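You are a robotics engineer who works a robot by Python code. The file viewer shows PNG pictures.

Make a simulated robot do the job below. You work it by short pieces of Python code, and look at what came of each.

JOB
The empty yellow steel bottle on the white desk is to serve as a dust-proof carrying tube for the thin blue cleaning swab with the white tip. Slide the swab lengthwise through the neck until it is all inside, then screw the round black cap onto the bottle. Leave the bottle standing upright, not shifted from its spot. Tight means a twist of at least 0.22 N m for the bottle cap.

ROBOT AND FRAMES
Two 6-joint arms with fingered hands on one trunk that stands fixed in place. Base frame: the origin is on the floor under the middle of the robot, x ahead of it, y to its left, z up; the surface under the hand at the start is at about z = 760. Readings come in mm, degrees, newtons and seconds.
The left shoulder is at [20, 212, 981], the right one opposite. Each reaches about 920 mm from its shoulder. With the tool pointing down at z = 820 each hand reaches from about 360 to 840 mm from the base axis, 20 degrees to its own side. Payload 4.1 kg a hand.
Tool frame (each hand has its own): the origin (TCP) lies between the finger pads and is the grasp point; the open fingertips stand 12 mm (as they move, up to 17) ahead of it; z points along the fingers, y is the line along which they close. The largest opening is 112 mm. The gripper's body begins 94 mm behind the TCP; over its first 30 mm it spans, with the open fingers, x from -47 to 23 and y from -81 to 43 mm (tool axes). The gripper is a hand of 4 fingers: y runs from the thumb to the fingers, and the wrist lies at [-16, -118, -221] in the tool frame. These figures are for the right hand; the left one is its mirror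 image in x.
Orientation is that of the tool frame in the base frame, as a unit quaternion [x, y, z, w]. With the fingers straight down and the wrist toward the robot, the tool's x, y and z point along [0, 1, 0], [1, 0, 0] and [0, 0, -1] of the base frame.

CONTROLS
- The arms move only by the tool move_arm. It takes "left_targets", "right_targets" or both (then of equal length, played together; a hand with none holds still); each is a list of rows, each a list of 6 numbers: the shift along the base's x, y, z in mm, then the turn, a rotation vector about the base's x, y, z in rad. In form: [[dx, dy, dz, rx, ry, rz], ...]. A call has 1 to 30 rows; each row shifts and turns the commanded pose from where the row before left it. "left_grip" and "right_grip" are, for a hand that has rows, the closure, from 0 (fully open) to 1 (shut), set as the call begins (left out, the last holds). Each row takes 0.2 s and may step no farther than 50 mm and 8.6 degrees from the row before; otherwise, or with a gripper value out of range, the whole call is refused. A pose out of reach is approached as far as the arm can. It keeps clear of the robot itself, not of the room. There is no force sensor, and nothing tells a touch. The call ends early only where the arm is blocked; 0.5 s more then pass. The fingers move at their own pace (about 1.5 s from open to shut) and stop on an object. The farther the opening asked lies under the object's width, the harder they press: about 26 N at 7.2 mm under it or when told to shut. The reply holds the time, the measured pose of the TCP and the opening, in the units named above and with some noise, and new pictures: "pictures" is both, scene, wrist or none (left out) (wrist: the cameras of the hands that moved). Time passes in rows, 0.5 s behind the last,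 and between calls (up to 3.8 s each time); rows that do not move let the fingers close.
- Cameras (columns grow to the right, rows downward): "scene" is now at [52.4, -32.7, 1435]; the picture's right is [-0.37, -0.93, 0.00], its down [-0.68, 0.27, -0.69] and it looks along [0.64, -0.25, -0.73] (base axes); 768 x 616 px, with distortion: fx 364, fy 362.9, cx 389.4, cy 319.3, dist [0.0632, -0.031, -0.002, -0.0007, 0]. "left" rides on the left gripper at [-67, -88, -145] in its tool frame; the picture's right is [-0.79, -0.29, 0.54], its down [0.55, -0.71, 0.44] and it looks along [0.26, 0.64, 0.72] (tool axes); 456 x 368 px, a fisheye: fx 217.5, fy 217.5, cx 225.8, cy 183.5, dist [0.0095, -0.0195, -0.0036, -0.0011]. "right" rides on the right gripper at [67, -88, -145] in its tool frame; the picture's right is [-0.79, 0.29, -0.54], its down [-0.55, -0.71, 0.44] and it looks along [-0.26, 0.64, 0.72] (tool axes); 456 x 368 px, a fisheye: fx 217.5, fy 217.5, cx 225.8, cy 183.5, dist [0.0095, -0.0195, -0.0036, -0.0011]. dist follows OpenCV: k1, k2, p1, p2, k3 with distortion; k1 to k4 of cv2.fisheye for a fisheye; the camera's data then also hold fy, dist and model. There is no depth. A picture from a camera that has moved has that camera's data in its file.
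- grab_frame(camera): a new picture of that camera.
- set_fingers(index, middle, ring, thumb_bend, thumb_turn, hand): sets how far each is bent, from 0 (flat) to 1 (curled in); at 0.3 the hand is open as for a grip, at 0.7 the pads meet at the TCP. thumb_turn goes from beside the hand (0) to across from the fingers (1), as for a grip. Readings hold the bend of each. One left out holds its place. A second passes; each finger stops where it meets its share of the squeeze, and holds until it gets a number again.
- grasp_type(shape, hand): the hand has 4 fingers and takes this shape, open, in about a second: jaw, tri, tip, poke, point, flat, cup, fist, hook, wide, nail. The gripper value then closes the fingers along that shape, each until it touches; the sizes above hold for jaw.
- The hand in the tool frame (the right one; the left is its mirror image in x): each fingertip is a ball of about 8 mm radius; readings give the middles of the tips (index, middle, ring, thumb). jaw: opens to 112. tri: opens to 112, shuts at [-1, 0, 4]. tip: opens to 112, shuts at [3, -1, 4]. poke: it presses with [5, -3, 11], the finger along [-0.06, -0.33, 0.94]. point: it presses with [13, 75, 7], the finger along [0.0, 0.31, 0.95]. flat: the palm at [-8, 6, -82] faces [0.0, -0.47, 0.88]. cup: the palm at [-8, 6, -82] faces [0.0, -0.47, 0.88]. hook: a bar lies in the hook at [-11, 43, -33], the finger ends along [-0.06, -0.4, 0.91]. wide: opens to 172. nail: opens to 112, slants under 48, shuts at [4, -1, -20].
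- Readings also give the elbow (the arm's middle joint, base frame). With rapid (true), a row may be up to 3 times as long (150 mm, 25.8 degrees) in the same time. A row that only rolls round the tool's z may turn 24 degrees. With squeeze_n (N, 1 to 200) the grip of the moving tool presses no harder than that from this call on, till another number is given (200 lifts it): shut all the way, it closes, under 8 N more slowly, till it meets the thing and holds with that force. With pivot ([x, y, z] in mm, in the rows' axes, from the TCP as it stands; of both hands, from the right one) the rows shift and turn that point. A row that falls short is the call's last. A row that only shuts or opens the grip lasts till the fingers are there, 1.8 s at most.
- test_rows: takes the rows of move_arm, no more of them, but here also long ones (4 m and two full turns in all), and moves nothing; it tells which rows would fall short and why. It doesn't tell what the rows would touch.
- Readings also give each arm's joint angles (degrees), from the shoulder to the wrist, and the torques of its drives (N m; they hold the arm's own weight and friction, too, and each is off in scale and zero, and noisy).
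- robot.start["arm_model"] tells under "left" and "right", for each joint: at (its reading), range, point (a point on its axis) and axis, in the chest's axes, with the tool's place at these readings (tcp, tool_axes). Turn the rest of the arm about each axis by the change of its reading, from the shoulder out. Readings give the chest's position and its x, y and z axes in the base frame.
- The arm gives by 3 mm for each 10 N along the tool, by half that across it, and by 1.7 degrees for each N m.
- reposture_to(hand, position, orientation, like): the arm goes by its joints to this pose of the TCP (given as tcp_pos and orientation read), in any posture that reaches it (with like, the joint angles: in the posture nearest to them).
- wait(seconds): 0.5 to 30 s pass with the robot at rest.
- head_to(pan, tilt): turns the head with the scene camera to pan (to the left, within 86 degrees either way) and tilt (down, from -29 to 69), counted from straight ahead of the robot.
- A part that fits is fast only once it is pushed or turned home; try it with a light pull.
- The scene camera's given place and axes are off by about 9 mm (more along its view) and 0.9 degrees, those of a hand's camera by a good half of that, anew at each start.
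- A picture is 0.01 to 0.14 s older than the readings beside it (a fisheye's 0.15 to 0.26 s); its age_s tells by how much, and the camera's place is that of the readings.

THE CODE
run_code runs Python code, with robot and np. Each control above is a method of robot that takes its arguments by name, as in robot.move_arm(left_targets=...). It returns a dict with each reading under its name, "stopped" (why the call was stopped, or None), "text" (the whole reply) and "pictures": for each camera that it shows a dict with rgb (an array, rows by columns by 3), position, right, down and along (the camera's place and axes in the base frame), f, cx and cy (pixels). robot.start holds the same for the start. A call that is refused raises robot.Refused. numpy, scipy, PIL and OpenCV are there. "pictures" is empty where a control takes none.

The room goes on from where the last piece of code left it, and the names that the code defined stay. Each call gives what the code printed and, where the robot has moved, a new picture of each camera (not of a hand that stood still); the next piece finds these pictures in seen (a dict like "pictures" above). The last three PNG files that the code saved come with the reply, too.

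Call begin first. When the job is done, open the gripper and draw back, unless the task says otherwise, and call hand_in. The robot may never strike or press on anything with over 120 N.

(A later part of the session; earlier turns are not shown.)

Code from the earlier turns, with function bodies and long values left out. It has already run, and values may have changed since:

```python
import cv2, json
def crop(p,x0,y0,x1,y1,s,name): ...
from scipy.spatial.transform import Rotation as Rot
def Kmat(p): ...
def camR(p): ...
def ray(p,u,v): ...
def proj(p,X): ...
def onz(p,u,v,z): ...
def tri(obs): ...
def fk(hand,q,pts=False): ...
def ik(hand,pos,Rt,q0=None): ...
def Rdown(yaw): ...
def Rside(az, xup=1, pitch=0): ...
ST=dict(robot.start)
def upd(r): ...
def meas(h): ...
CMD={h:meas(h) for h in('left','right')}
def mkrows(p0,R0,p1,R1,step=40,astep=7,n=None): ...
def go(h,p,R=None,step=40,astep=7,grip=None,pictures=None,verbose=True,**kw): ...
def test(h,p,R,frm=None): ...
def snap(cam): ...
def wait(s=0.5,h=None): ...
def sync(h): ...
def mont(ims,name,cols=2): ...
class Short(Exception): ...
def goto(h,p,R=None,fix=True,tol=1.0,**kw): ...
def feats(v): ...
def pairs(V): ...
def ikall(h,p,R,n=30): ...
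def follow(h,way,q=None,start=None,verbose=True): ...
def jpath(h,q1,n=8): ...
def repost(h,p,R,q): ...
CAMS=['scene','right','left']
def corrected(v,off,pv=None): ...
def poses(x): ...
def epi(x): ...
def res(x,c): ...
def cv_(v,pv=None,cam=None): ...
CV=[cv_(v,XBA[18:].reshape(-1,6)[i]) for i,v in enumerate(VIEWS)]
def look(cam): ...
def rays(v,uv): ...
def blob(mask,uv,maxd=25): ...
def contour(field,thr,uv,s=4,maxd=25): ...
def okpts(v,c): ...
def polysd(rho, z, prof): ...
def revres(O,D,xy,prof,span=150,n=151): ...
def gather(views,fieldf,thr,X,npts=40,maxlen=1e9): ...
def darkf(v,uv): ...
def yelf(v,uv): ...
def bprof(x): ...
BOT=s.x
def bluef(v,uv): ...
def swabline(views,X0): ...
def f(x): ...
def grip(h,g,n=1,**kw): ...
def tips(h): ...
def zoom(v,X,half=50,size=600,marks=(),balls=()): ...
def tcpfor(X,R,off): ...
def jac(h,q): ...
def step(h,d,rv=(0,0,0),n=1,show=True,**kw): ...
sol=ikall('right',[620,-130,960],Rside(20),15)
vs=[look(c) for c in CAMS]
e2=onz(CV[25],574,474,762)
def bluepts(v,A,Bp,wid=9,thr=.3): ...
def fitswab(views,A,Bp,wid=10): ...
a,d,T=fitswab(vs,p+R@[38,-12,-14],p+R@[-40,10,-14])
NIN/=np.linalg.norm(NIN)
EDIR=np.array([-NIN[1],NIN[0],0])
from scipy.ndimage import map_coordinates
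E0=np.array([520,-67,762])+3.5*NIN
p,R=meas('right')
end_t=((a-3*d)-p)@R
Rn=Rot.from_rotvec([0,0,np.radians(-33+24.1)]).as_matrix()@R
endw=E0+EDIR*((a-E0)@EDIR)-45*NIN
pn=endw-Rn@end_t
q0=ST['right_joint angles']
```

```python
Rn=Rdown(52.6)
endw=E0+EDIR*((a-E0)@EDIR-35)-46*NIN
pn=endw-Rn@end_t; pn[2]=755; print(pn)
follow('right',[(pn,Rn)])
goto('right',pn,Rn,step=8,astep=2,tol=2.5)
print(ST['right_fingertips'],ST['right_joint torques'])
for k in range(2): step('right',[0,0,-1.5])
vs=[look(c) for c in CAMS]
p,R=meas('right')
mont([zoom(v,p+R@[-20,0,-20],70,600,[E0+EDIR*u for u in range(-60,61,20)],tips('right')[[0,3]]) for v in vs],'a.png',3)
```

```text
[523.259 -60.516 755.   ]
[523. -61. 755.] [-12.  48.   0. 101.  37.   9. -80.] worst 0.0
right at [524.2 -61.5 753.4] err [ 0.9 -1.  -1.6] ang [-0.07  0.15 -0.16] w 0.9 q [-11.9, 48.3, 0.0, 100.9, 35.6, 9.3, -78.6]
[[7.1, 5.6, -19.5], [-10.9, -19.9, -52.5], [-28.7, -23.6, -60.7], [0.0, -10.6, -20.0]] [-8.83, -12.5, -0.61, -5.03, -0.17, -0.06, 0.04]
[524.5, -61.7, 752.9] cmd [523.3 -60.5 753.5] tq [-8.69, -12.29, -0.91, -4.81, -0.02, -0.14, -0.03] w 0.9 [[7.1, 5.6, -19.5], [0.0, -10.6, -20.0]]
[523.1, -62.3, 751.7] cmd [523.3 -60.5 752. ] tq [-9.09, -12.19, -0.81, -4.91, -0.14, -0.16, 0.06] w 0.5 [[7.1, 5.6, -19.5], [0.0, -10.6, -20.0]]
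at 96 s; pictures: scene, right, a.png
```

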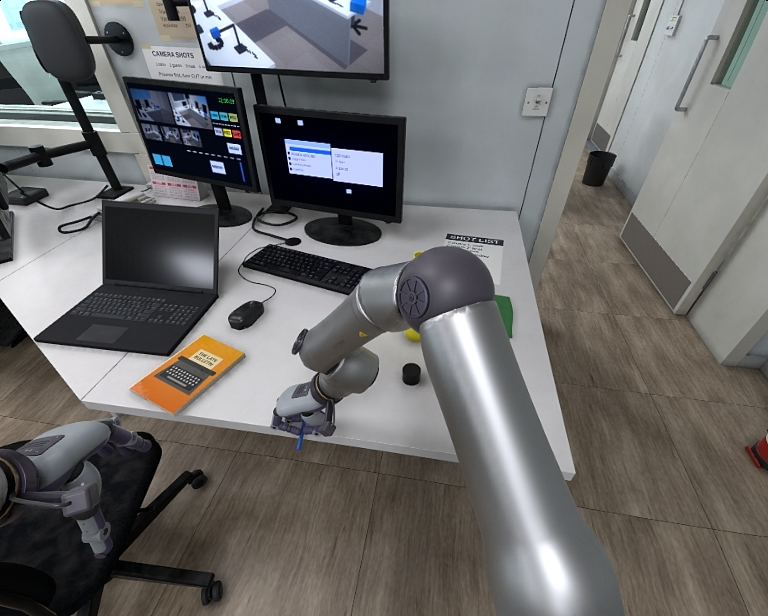

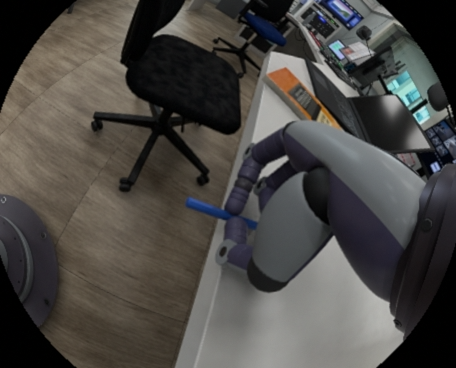

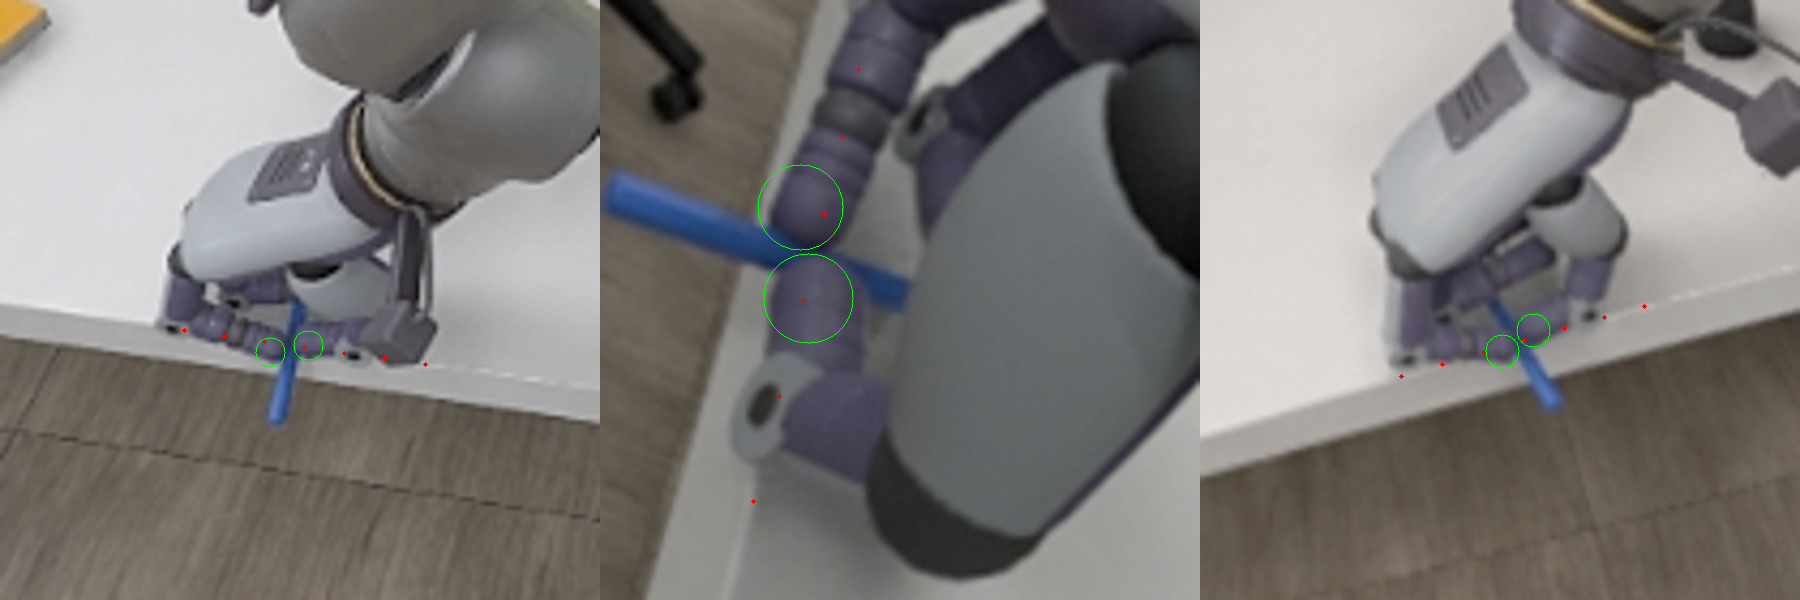

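```python
def tq(h,n=4):
    T=[]
    for k in range(n): wait(.5); T.append(ST[h+'_joint torques'])
    return np.mean(T,0)
for k in range(5):
    r=step('right',[0,0,-1.0])
    if r['right_joint torques'][1]>-11.6 and r['right_joint torques'][3]>-4.5: break
vs=[look(c) for c in CAMS]
p,R=meas('right')
mont([zoom(v,p+R@[-20,0,-20],70,600,[E0+EDIR*u for u in range(-60,61,20)],tips('right')[[0,3]]) for v in vs],'a.png',3)
```

```text
[524.3, -60.8, 751.8] cmd [523.3 -60.5 751. ] tq [-8.52, -12.29, -0.73, -4.92, 0.0, -0.13, -0.05] w 0.5 [[7.1, 5.6, -19.5], [0.0, -10.6, -20.0]]
[524.3, -60.9, 751.9] cmd [523.3 -60.5 750. ] tq [-8.7, -12.47, -0.67, -4.65, -0.1, -0.04, 0.02] w 0.5 [[7.1, 5.6, -19.5], [0.0, -10.6, -20.0]]
[523.1, -60.7, 749.1] cmd [523.3 -60.5 749. ] tq [-8.67, -12.27, -0.73, -4.69, 0.0, -0.12, -0.06] w 0.5 [[7.1, 5.6, -19.5], [0.0, -10.6, -20.0]]
[524.5, -62.0, 749.0] cmd [523.3 -60.5 748. ] tq [-7.86, -11.48, -0.6, -4.7, -0.07, -0.2, -0.09] w 0.6 [[7.1, 5.6, -19.5], [0.0, -10.6, -20.0]]
[524.3, -61.9, 748.3] cmd [523.3 -60.5 747. ] tq [-7.42, -11.25, -0.64, -3.72, -0.34, -0.32, -0.02] w 1.4 [[7.1, 5.6, -19.5], [-0.3, -11.2, -21.9]]
at 99 s; pictures: scene, right, a.png
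```

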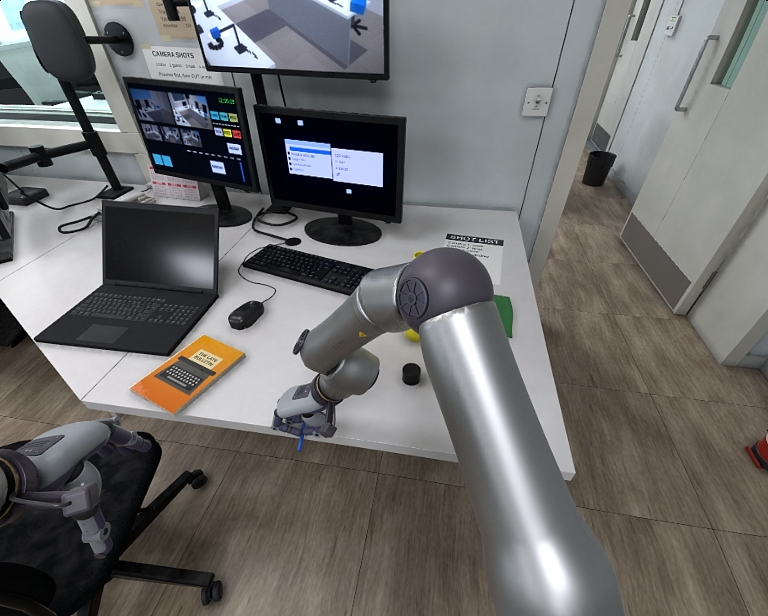

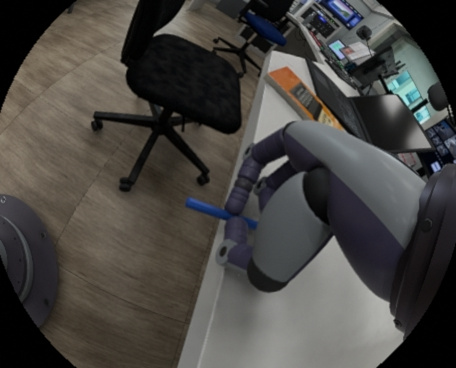

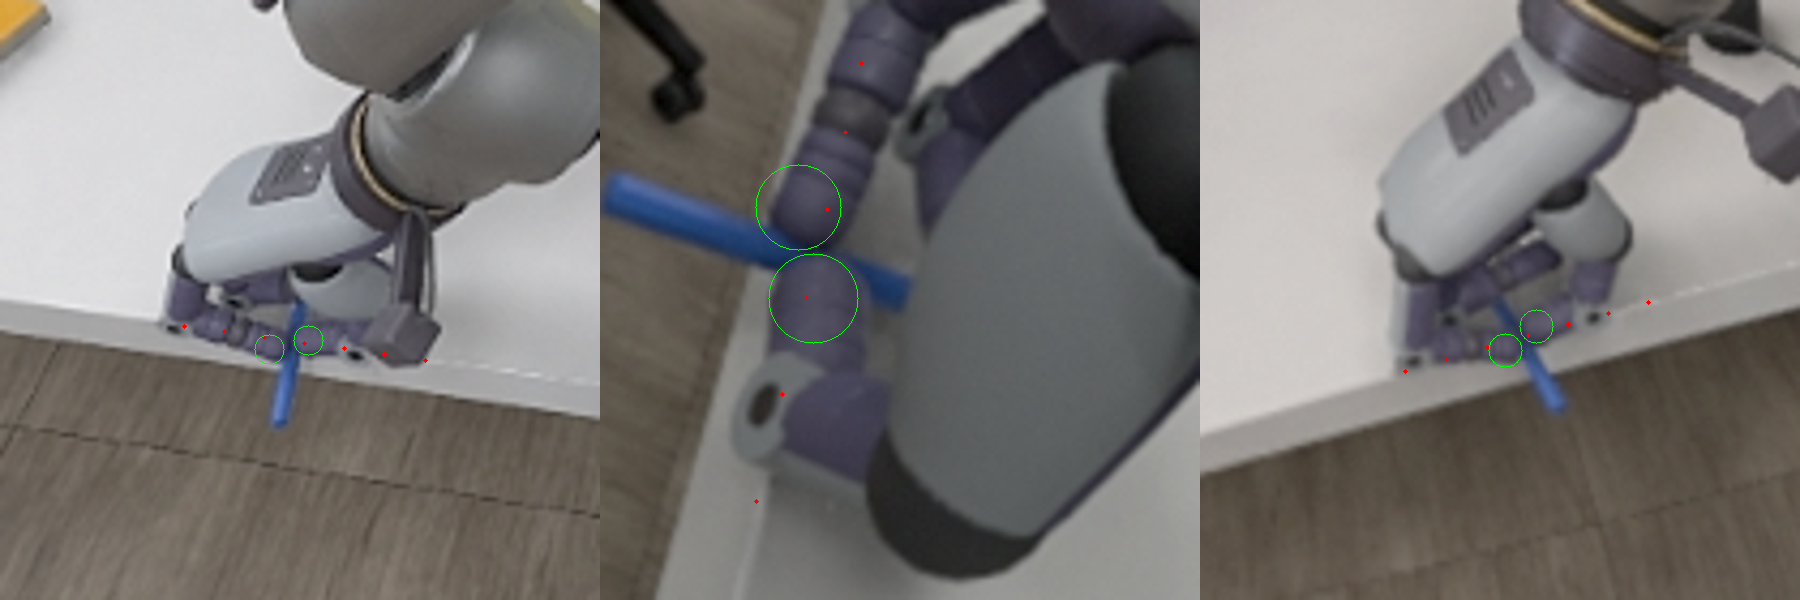

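```python
step('right',[0,0,1.0])
grip('right',.93); wait(.7); v1=look('right'); print(ST['right_grip_width'])
grip('right',.87); wait(.7); v2=look('right'); print(ST['right_grip_width'])
p,R=meas('right')
mont([zoom(v,p+R@[-10,0,-20],70,600,(),tips('right')[[0,3]]) for v in (v1,v2,look('scene'))],'a.png',3)
```

```text
[524.2, -62.0, 748.7] cmd [523.3 -60.5 748. ] tq [-8.34, -12.05, -0.66, -4.43, -0.01, 0.12, -0.09] w 1.3 [[7.1, 5.6, -19.5], [-0.1, -11.2, -20.6]]
0.93 7.5 [[7.6, 8.8, -19.4], [-10.9, -19.9, -52.5], [-28.7, -23.6, -60.7], [-0.2, -14.0, -20.7]] [0.77, 1.0, 1.0, 0.5, 1.0]
8.0
0.87 17.2 [[7.7, 14.0, -20.9], [-11.0, -15.6, -36.4], [-27.1, -21.6, -46.0], [0.9, -19.3, -20.3]] [0.75, 0.92, 0.94, 0.5, 1.0]
16.1
at 102 s; pictures: scene, right, a.png
```

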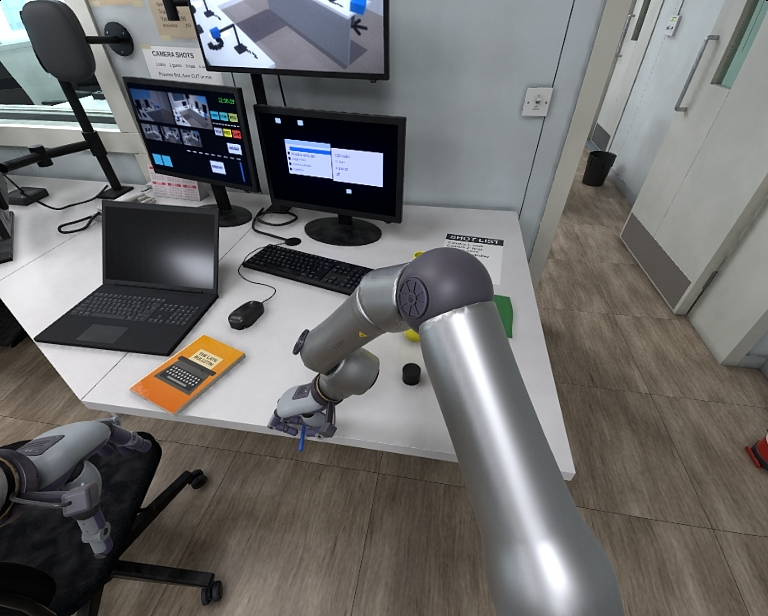

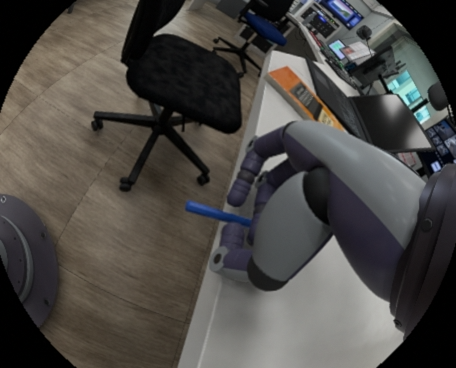

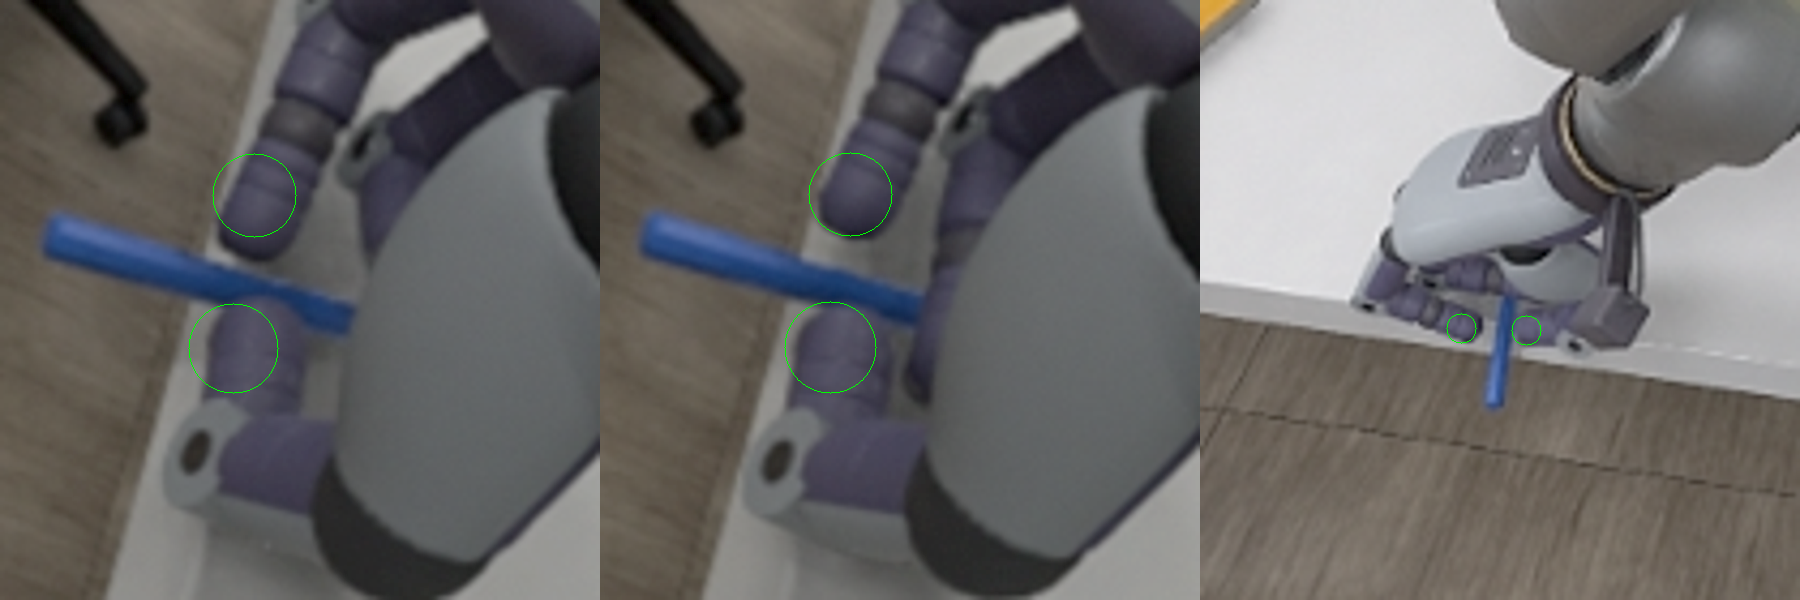

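```python
step('right',[0,0,20],n=4); step('right',[0,0,50],n=3)
r=upd(robot.grasp_type(shape='tri',hand='right')); print(r['right_fingertips'])
for g in (.7,.9,1,.72):
    grip('right',g,squeeze_n=10); wait(.6); print('   ',ST['right_grip_width'],ST['right_fingertips'])
vs=[look(c) for c in CAMS]
A=np.array([490,-50,765.5]);Bq=A+115*np.array([np.cos(np.radians(-20)),np.sin(np.radians(-20)),0])
a,d,T=fitswab(vs,A,Bq,8); print(a,d,np.degrees(np.arctan2(d[1],d[0])))
mont([zoom(v,a+50*d,60,600,[a+t*d for t in range(0,141,20)],tips('right')[[0,1,3]]) for v in vs],'a.png',3)
```

```text
[522.5, -61.0, 766.7] cmd [523.3 -60.5 768. ] tq [-8.81, -12.04, -0.79, -4.66, -0.27, -0.32, 0.06] w 16.1 [[7.7, 14.0, -20.9], [1.4, -16.5, -20.1]]
[523.7, -65.3, 818.8] cmd [523.3 -60.5 818. ] tq [-8.24, -10.94, -0.64, -5.49, -0.41, -0.42, 0.05] w 16.1 [[7.7, 14.0, -20.9], [1.4, -16.5, -20.1]]
[[12.3, 58.9, 4.2], [-11.1, 54.2, 5.9], [-27.1, -21.6, -46.0], [0.8, -60.7, 2.7]]
0.7 34.3 [[8.3, 24.0, 3.4], [-12.1, 24.8, 4.3], [-26.5, -20.3, -46.3], [0.8, -25.2, 3.4]] [0.58, 0.58, 0.94, 0.57, 1.0]
    34.1 [[7.5, 24.9, 4.1], [-12.1, 24.8, 4.3], [-26.4, -21.4, -46.1], [0.1, -26.1, 3.4]]
0.9 11.7 [[7.0, 12.3, 3.8], [-10.4, 13.0, 4.0], [-27.3, -21.2, -46.0], [-0.4, -14.6, 4.0]] [0.67, 0.67, 0.94, 0.67, 1.0]
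    10.7 [[7.0, 12.3, 3.8], [-10.4, 13.0, 4.0], [-26.5, -20.5, -45.1], [-0.4, -14.3, 2.6]]
1 0.0 [[6.2, 4.7, 4.8], [-10.1, 2.7, 2.3], [-26.6, -22.3, -47.6], [-0.1, -6.9, 2.4]] [0.7, 0.72, 0.95, 0.7, 1.0]
    0.0 [[6.4, 3.2, 5.0], [-11.2, 2.4, 3.2], [-27.0, -23.9, -56.7], [-0.1, -6.9, 2.4]]
0.72 30.0 [[7.9, 23.5, 4.3], [-11.1, 24.3, 4.1], [-27.4, -19.6, -45.8], [0.0, -24.1, 2.8]] [0.59, 0.59, 0.94, 0.59, 1.0]
    30.0 [[7.9, 23.5, 4.3], [-11.1, 24.3, 4.1], [-27.4, -19.6, -45.8], [0.0, -24.1, 2.8]]
res [-0.9  0.7  0.2 -1.3  1.1  0.2] extent [(np.float64(-6.8), np.float64(95.8)), (np.float64(-5.6), np.float64(51.3)), (np.float64(-7.5), np.float64(112.2))]
[489.255 -52.048 765.121] [ 0.931 -0.364  0.039] -21.36623671921558
at 114 s; pictures: scene, right, a.png
```

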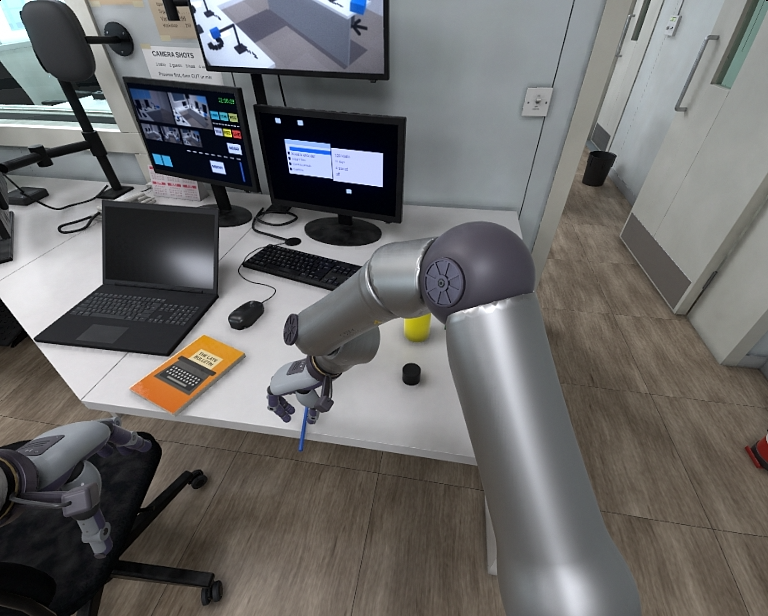

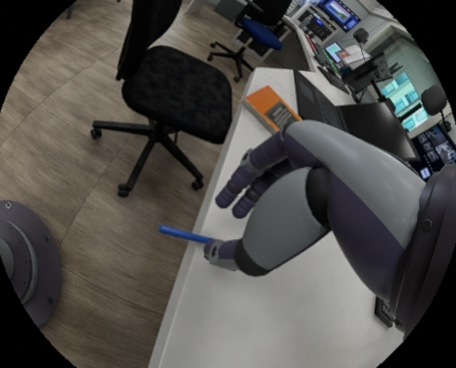

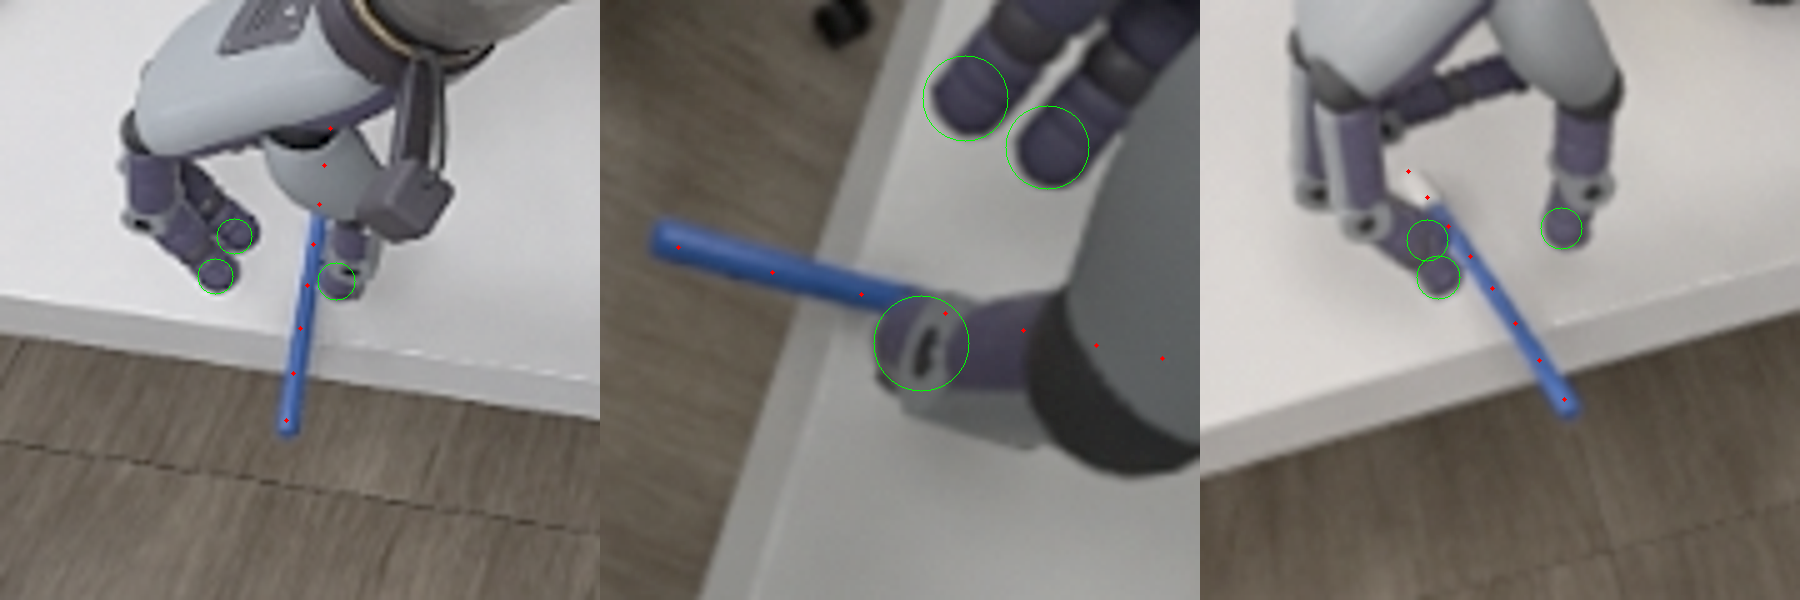

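```python
RS=Rdown(68.6); G=a+15*d; PIN=np.array([0,-.8,3.]); G[2]=764.7
pg=tcpfor(G,RS,PIN); print(pg)
follow('right',[(pg+[0,0,35],RS),(pg,RS)])
goto('right',pg+[0,0,35],RS,step=15,astep=4,tol=1.5)
goto('right',pg,RS,step=6,tol=1.5); wait(.5,'right')
vs=[look(c) for c in CAMS]
mont([zoom(v,G,45,600,[a+t*d for t in range(0,141,20)],tips('right')[[0,1,3]]) for v in vs],'a.png',3)
```

```text
[503.505 -56.763 767.7  ]
[504. -57. 803.] [-13.  43.   0. 100.  29.  24. -83.] worst 0.0
[504. -57. 768.] [-11.  47.   0.  99.  34.  21. -90.] worst 0.0
right at [505.  -57.2 803.2] err [ 1.5 -0.4  0.5] ang [-0.27 -0.18  0.08] w 30.0 q [-13.4, 43.2, 0.0, 99.6, 28.3, 23.8, -82.4]
right at [504.  -56.1 767.8] err [0.5 0.7 0.1] ang [0.06 0.34 0.31] w 30.0 q [-11.6, 47.2, 0.0, 99.0, 33.3, 21.7, -89.1]
right now [504.  -56.2 767.7] err [0.5 0.6 0. ] ang [0.06 0.34 0.31] w 30.0 tq [-8.69, -12.57, -0.74, -4.88, 0.04, 0.18, 0.02]
at 118 s; pictures: scene, right, a.png
```

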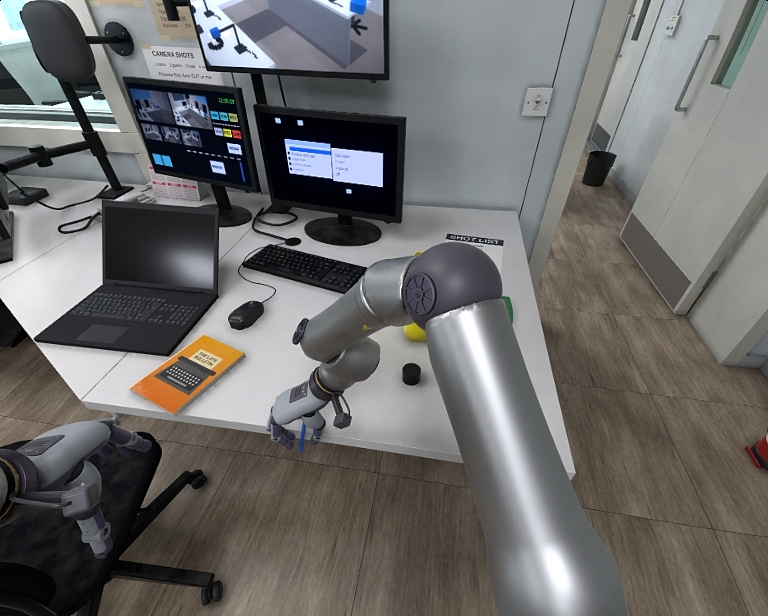

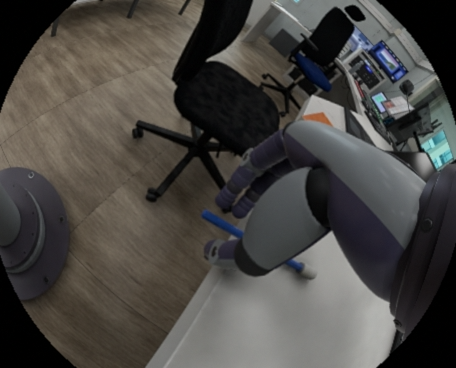

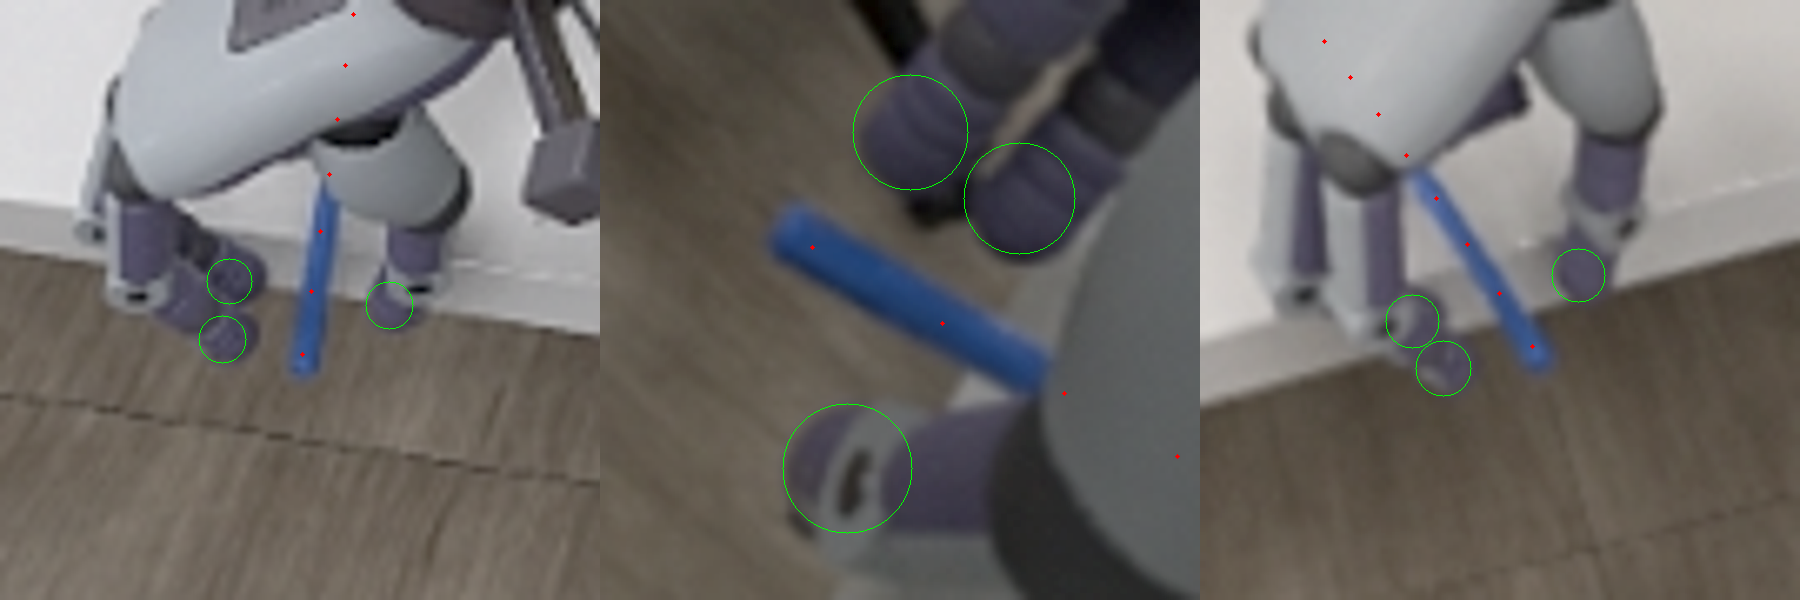

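```python
grip('right',.87,squeeze_n=7); wait(.5)
grip('right',1,squeeze_n=7); wait(1.0,'right'); print(ST['right_fingertips'])
vs=[look(c) for c in CAMS]
mont([zoom(v,G+20*d,60,600,[a+t*d for t in range(0,141,20)],tips('right')[[0,1,3]]) for v in vs],'a.png',3)
```

```text
0.87 16.3 [[6.8, 15.5, 4.1], [-10.2, 14.5, 4.8], [-27.6, -22.6, -44.7], [0.4, -16.1, 3.7]] [0.64, 0.65, 0.94, 0.64, 1.0]
1 3.7 [[6.5, 10.1, 3.7], [-11.6, 7.8, 4.3], [-26.9, -23.2, -47.5], [0.8, -11.6, 3.4]] [0.68, 0.7, 0.95, 0.68, 1.0]
right now [504.  -56.2 767.8] err [0.5 0.6 0.1] ang [0.06 0.34 0.31] w 4.0 tq [-8.74, -12.25, -0.79, -4.93, 0.06, 0.15, 0.01]
[[6.5, 10.1, 3.7], [-11.6, 7.8, 4.3], [-26.4, -25.2, -61.1], [0.8, -11.6, 3.4]]
at 122 s; pictures: scene, right, a.png
```

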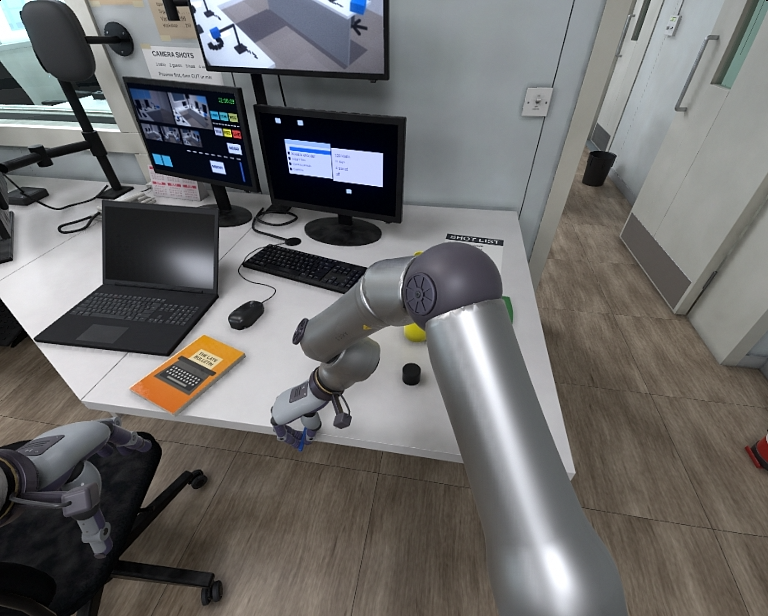

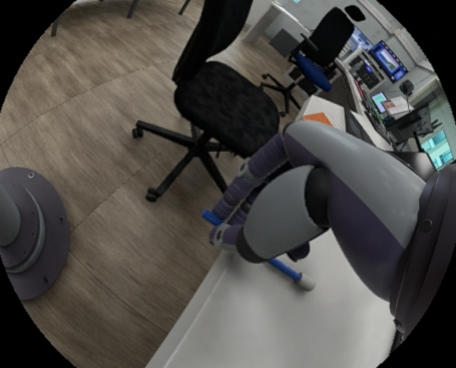

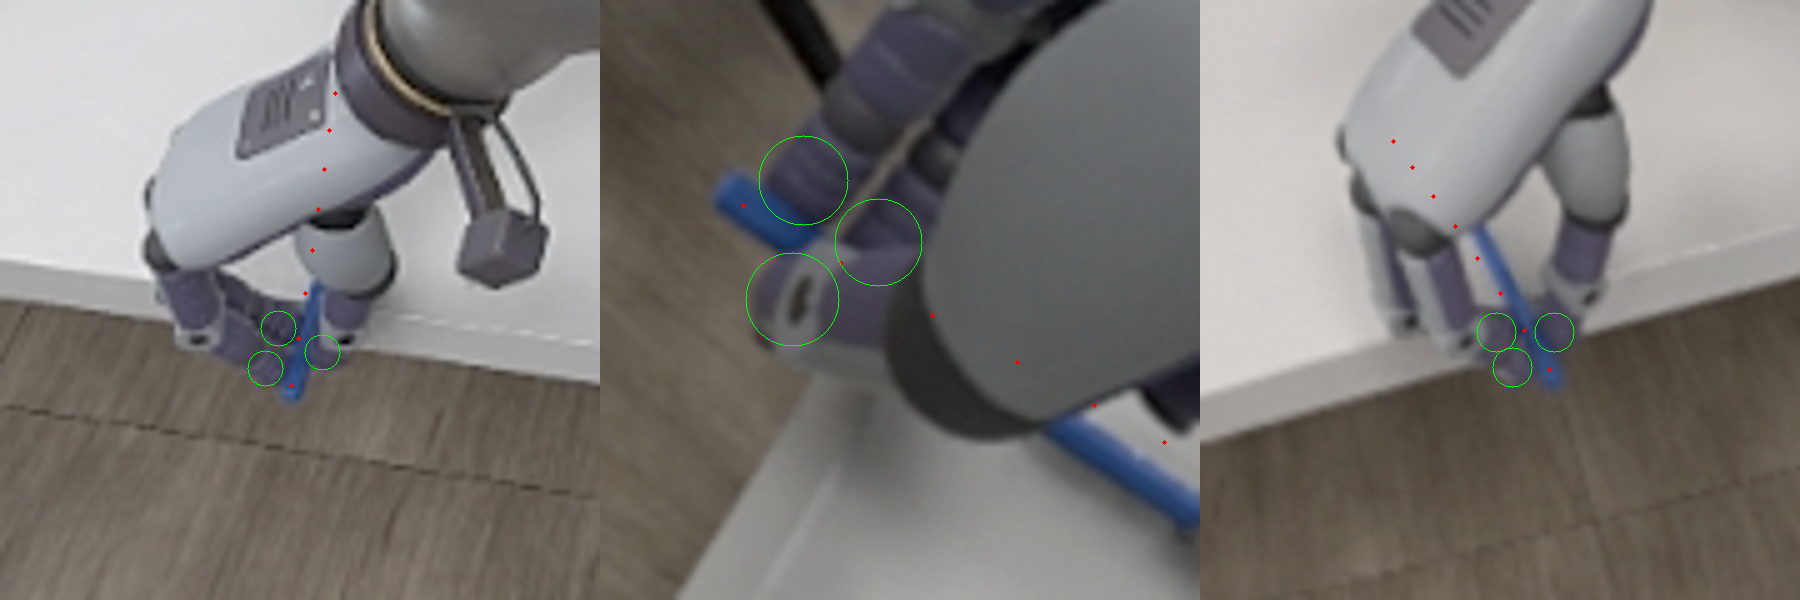

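```python
ims=[look('right')['rgb']]
sync('right'); step('right',[0,0,18],n=3); ims.append(look('right')['rgb'])
step('right',NIN*90,n=6); ims.append(look('right')['rgb'])
wait(4,'right'); print(ST['right_fingertips']); ims.append(look('right')['rgb'])
mont([cv2.resize(i[180:320,180:340],None,fx=3,fy=3,interpolation=cv2.INTER_CUBIC) for i in ims],'a.png',2)
```

```text
[503.6, -57.8, 784.6] cmd [504.  -56.2 785.8] tq [-8.86, -12.38, -0.61, -4.91, -0.03, 0.0, 0.05] w 4.0 [[6.5, 10.1, 3.7], [0.8, -11.6, 3.4]]
[577.2, -105.1, 785.8] cmd [ 579.5 -105.2  785.8] tq [-10.36, -13.92, -0.7, -5.71, -0.02, -0.12, 0.07] w 4.0 [[6.5, 10.1, 3.7], [0.8, -11.6, 3.4]]
right now [ 577.3 -104.7  786. ] err [-2.2  0.5  0.2] ang [0. 0. 0.] w 3.7 tq [-9.63, -13.67, -0.77, -5.62, 0.0, -0.04, 0.02]
[[6.5, 10.1, 3.7], [-11.2, 6.7, 3.9], [-27.7, -24.3, -62.8], [0.8, -11.6, 3.4]]
at 128 s; pictures: scene, right, a.png
```

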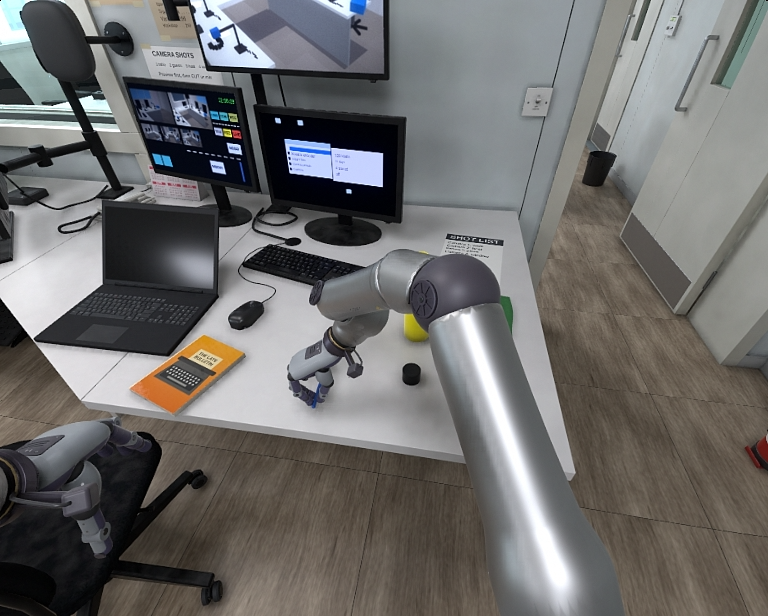

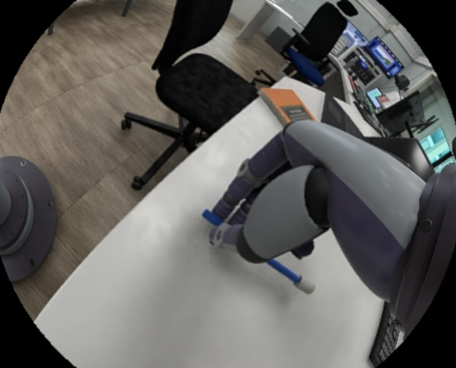

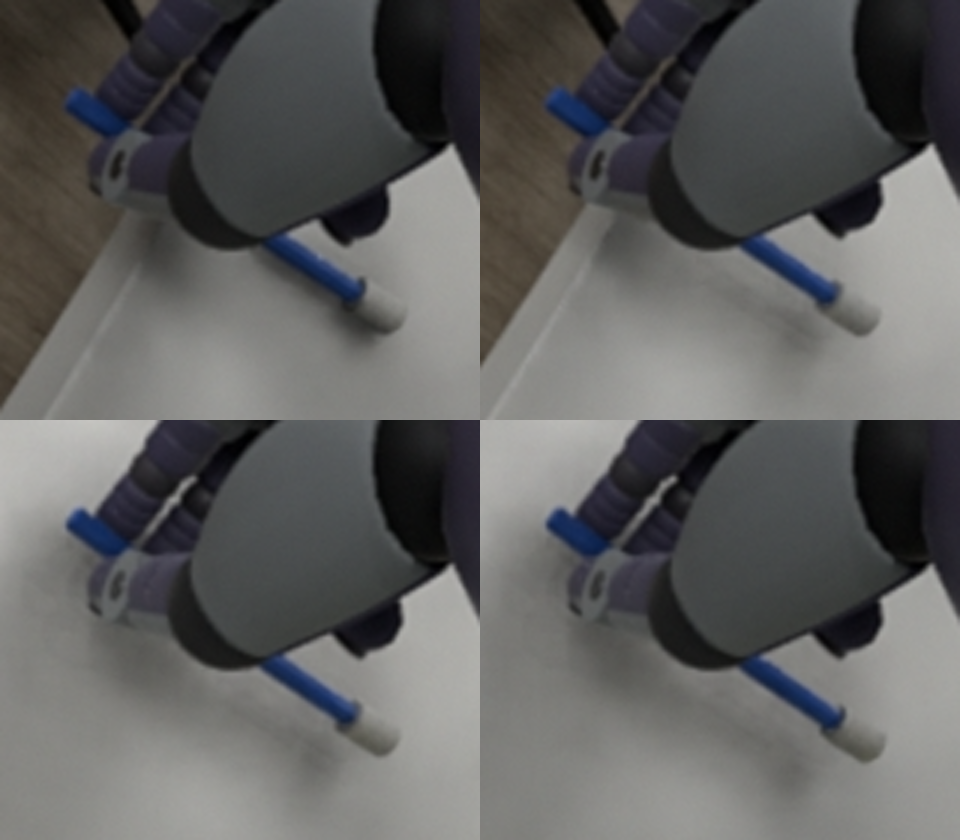

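```python
def wayrows(way,start,step=30,astep=6):
    rows=[]; p0,R0=start
    for p,R in way: rows+=mkrows(p0,R0,p,R,step,astep); p0,R0=np.array(p,float),R
    return rows
def testway(h,way):
    sync(h); p0,R0=CMD[h]; rows=[]; n=max(1,30//len(way))
    for p,R in way: rows+=mkrows(p0,R0,p,R,n=n); p0,R0=np.array(p,float),R
    t=robot.test_rows(**{h+'_targets':rows})['text']; print(t.split('\n')[0]); return 'every row' in t
print(ST['right_joint angles'])
P0=np.array([600,-120,900.]); qa,e=ik('right',P0,RS,ST['right_joint angles']); qb,e=ik('right',np.array([700,-220,1080.]),Rside(25),sol[0]); print(qa,qb)
W1=[(P0,RS)]+[fk('right',qa+(qb-qa)*s) for s in np.linspace(0,1,30)[1:]]
testway('right',W1)
for az in(-20,-10):
  for yaw in(-10,-30):
    W2=[([600,-120,930],Rdown(60)),([600,-150,1000],Rdown(yaw)),([680,-180,1050],Rside(az)),([680,-250,1170],Rside(az)),([691,-412,1170],Rside(az)),([691,-412,1040],Rside(az))]
    follow('right',W2); testway('right',W2)
```

```text
[-6.4, 50.8, 0.0, 81.2, 22.6, 35.9, -81.6]
[ -8.861  44.438   0.     70.301  16.07   51.185 -70.651] [-11.845  34.544   0.    105.436  27.644 -57.643  52.939]
every row is in reach
[ 600 -120  930] [-11.  40.   0.  74.  12.  46. -59.] worst 0.0
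[ 600 -150 1000] [-21.  28.   0. 102. -63.  39.  72.] worst 0.0
[ 680 -180 1050] [ -25.   95.    0.    2. -104.   93.  172.] worst 147.2
[ 680 -250 1170] [ -22.   83.    0.    2. -105.   87.  167.] worst 97.1
[ 691 -412 1170] [  -7.   77.    0.    2. -101.   73.  164.] worst 104.1
[ 691 -412 1040] [  -4.   87.    0.    2. -104.   74.  172.] worst 130.2
right hand would fall short: row 13, 14, 15, 16, 17, 18, 19, 20, 21, 22, 23, 24, 25, 26, 27, 28, 29, 30 (row 13: joint 6 at its end (1 is at the shoulder); short by 16.0 mm and 23.0 degrees; another posture of the arm reaches the last pose)
[ 600 -120  930] [-11.  40.   0.  74.  12.  46. -59.] worst 0.0
[ 600 -150 1000] [-24.  32.   0.  98. -65.  53.  91.] worst 0.0
[ 680 -180 1050] [ -25.   95.    0.    2. -104.   93.  172.] worst 138.1
[ 680 -250 1170] [ -22.   83.    0.    2. -105.   87.  167.] worst 97.1
[ 691 -412 1170] [  -7.   77.    0.    2. -101.   73.  164.] worst 104.1
[ 691 -412 1040] [  -4.   87.    0.    2. -104.   74.  172.] worst 130.2
right hand would fall short: row 13, 14, 15, 16, 17, 18, 19, 20, 21, 22, 23, 24, 25, 26, 27, 28, 29, 30 (row 13: joint 6 at its end (1 is at the shoulder); short by 16.0 mm and 19.0 degrees; another posture of the arm reaches the last pose)
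[ 600 -120  930] [-11.  40.   0.  74.  12.  46. -59.] worst 0.0
[ 600 -150 1000] [-21.  28.   0. 102. -63.  39.  72.] worst 0.0
[ 680 -180 1050] [ -25.   94.    0.    2. -103.   87.  172.] worst 167.4
[ 680 -250 1170] [ -22.   81.    0.    2. -101.   81.  164.] worst 127.7
[ 691 -412 1170] [ -7.  74.   0.   2. -95.  64. 158.] worst 132.5
[ 691 -412 1040] [  -2.   87.    0.    2. -103.   65.  172.] worst 158.7
right hand would fall short: row 13, 14, 15, 16, 17, 18, 19, 20, 21, 22, 23, 24, 25, 26, 27, 28, 29, 30 (row 13: joint 6 at its end (1 is at the shoulder); short by 17.0 mm and 22.0 degrees; another posture of the arm reaches the last pose)
[ 600 -120  930] [-11.  40.   0.  74.  12.  46. -59.] worst 0.0
[ 600 -150 1000] [-24.  32.   0.  98. -65.  53.  91.] worst 0.0
[ 680 -180 1050] [ -25.   94.    0.    2. -103.   87.  172.] worst 162.1
[ 680 -250 1170] [ -22.   81.    0.    2. -101.   81.  164.] worst 127.7
[ 691 -412 1170] [ -7.  74.   0.   2. -95.  64. 158.] worst 132.5
[ 691 -412 1040] [  -2.   87.    0.    2. -103.   65.  172.] worst 158.7
right hand would fall short: row 13, 14, 15, 16, 17, 18, 19, 20, 21, 22, 23, 24, 25, 26, 27, 28, 29, 30 (row 13: joint 6 at its end (1 is at the shoulder); short by 16.0 mm and 19.0 degrees; another posture of the arm reaches the last pose)
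at 128 s; pictures: scene
```

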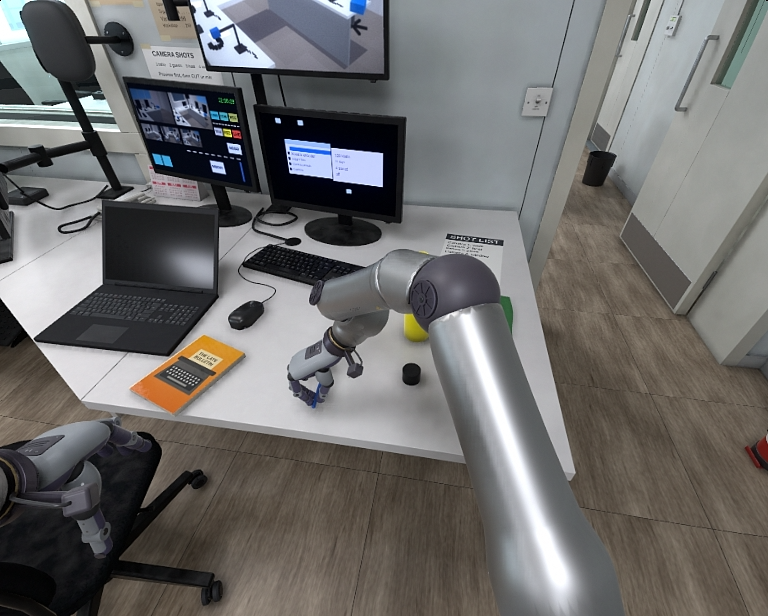

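```python
BXY=BOT[:2].copy(); ZT=BOT[3]
tp=np.array([p+R@[-122,-17,4] for p,R in W1]); print(tp[:,2].min(),np.linalg.norm(tp[:,:2]-BXY,axis=1).min())
assert tp[:,2].min()>820 and np.linalg.norm(tp[:,:2]-BXY,axis=1).min()>120
goto('right',P0,RS,step=15,fix=False)
def runway(h,way):
    sync(h); p0,R0=CMD[h]; rows=[]
    for p,R in way: rows+=mkrows(p0,R0,p,R,45,8); p0,R0=np.array(p,float),R
    assert len(rows)<=30
    t=robot.test_rows(**{h+'_targets':rows})['text']
    if 'every row' not in t: raise Short(t)
    r=upd(robot.move_arm(**{h+'_targets':rows})); sync(h)
    print(r[h+'_tcp_pos'],p0.round(1),r[h+'_joint angles'],r[h+'_grip_width'],[l for l in r['text'].split('\n') if 'short' in l])
    return r
qa=np.array(ST['right_joint angles'])
runway('right',[fk('right',qa+(qb-qa)*s) for s in np.linspace(0,1,31)[1:]])
```

```text
880.3624511552498 197.5500919064844
right at [ 602.  -119.7  898.3] err [ 2.   0.3 -1.7] ang [ 0.27  0.18 -0.39] w 3.4 q [-8.8, 44.8, 0.0, 69.8, 16.3, 51.3, -70.5]
[699.2, -220.9, 1078.9] [ 700. -220. 1080.] [-11.7, 34.1, 0.0, 105.9, 27.6, -57.2, 52.9] 5.8 []
at 137 s; pictures: scene, right
```

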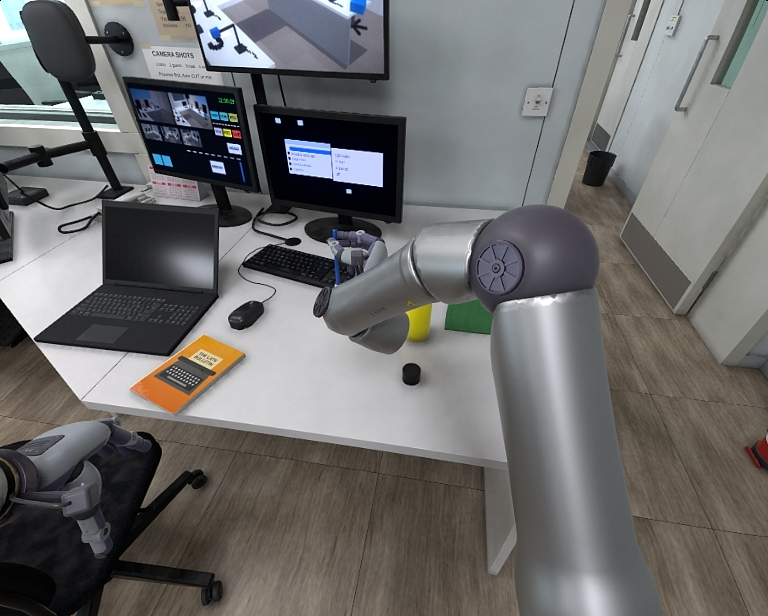

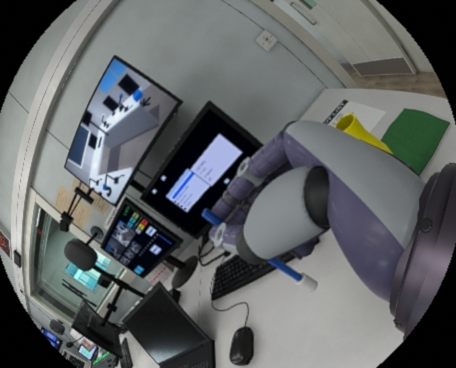

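```python
for z in(880,900):
 for yo,zo in((0,0),(20,3),(30,3),(40,0)):
  for az in(-95,-85,-75,-65):
    R=Rside(az,-1); p=np.r_[BXY,z]-R@[0,yo,zo]
    best=min((ik('left',p,R,q0) for q0 in([-41,100,0,45,-2,-25,77],[-41,100,0,45,50,-25,30],[-38,100,0,45,-40,-25,110])),key=lambda t:t[1])
    print(z,yo,zo,az,best[0].round(),round(best[1],1))
print(ST['left_joint angles'])
```

```text
880 0 0 -95 [-34. 106.   0.  20. -50. -25. 119.] 32.7
880 0 0 -85 [-39. 107.   0.  15. -22. -18.  95.] 21.0
880 0 0 -75 [-42. 106.   0.   9.  24. -14.  51.] 18.5
880 0 0 -65 [-43. 108.   0.   2.  61. -19.  16.] 20.6
880 20 3 -95 [-34. 106.   0.  20. -50. -26. 119.] 15.8
880 20 3 -85 [-40. 107.   0.  15. -20. -19.  93.] 5.6
880 20 3 -75 [-43. 107.   0.   9.  28. -15.  48.] 5.8
880 20 3 -65 [-45. 108.   0.   2.  61. -21.  16.] 11.6
880 30 3 -95 [-35. 107.   0.  20. -50. -27. 119.] 8.0
880 30 3 -85 [-40. 105.   0.  21. -16. -22.  89.] 0.0
880 30 3 -75 [-44. 107.   0.   8.  30. -15.  47.] 0.8
880 30 3 -65 [-46. 109.   0.   2.  62. -22.  15.] 8.6
880 40 0 -95 [-35. 107.   0.  20. -49. -27. 118.] 1.8
880 40 0 -85 [-41. 101.   0.  29. -11. -26.  85.] 0.0
880 40 0 -75 [-45. 104.   0.  17.  25. -21.  52.] 0.0
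880 40 0 -65 [-47. 109.   0.   2.  63. -22.  15.] 8.6
900 0 0 -95 [-34. 104.   0.  20. -52. -24. 121.] 29.8
900 0 0 -85 [-39. 105.   0.  15. -23. -17.  96.] 17.9
900 0 0 -75 [-42. 105.   0.   9.  29. -13.  47.] 15.8
900 0 0 -65 [-44. 106.   0.   2.  65. -18.  11.] 17.6
900 20 3 -95 [-35. 105.   0.  20. -52. -25. 121.] 12.7
900 20 3 -85 [-40. 106.   0.  15. -20. -17.  94.] 2.4
900 20 3 -75 [-44. 105.   0.   8.  33. -13.  43.] 2.9
900 20 3 -65 [-45. 107.   0.   2.  65. -20.  11.] 8.5
900 30 3 -95 [-35. 105.   0.  20. -52. -26. 121.] 4.9
900 30 3 -85 [-41. 100.   0.  28. -13. -23.  87.] 0.0
900 30 3 -75 [-45. 102.   0.  18.  25. -20.  52.] 0.0
900 30 3 -65 [-46. 107.   0.   2.  66. -21.  11.] 5.6
900 40 0 -95 [-36. 102.   0.  27. -45. -28. 114.] 0.0
900 40 0 -85 [-42.  98.   0.  33. -10. -26.  84.] 0.0
900 40 0 -75 [-46. 100.   0.  23.  25. -22.  53.] 0.0
900 40 0 -65 [-47. 107.   0.   2.  66. -22.  11.] 5.5
[-14.7, 1.2, 0.0, 146.7, -94.9, 18.5, 87.5]
at 137 s; pictures: none, as the robot has not moved
```

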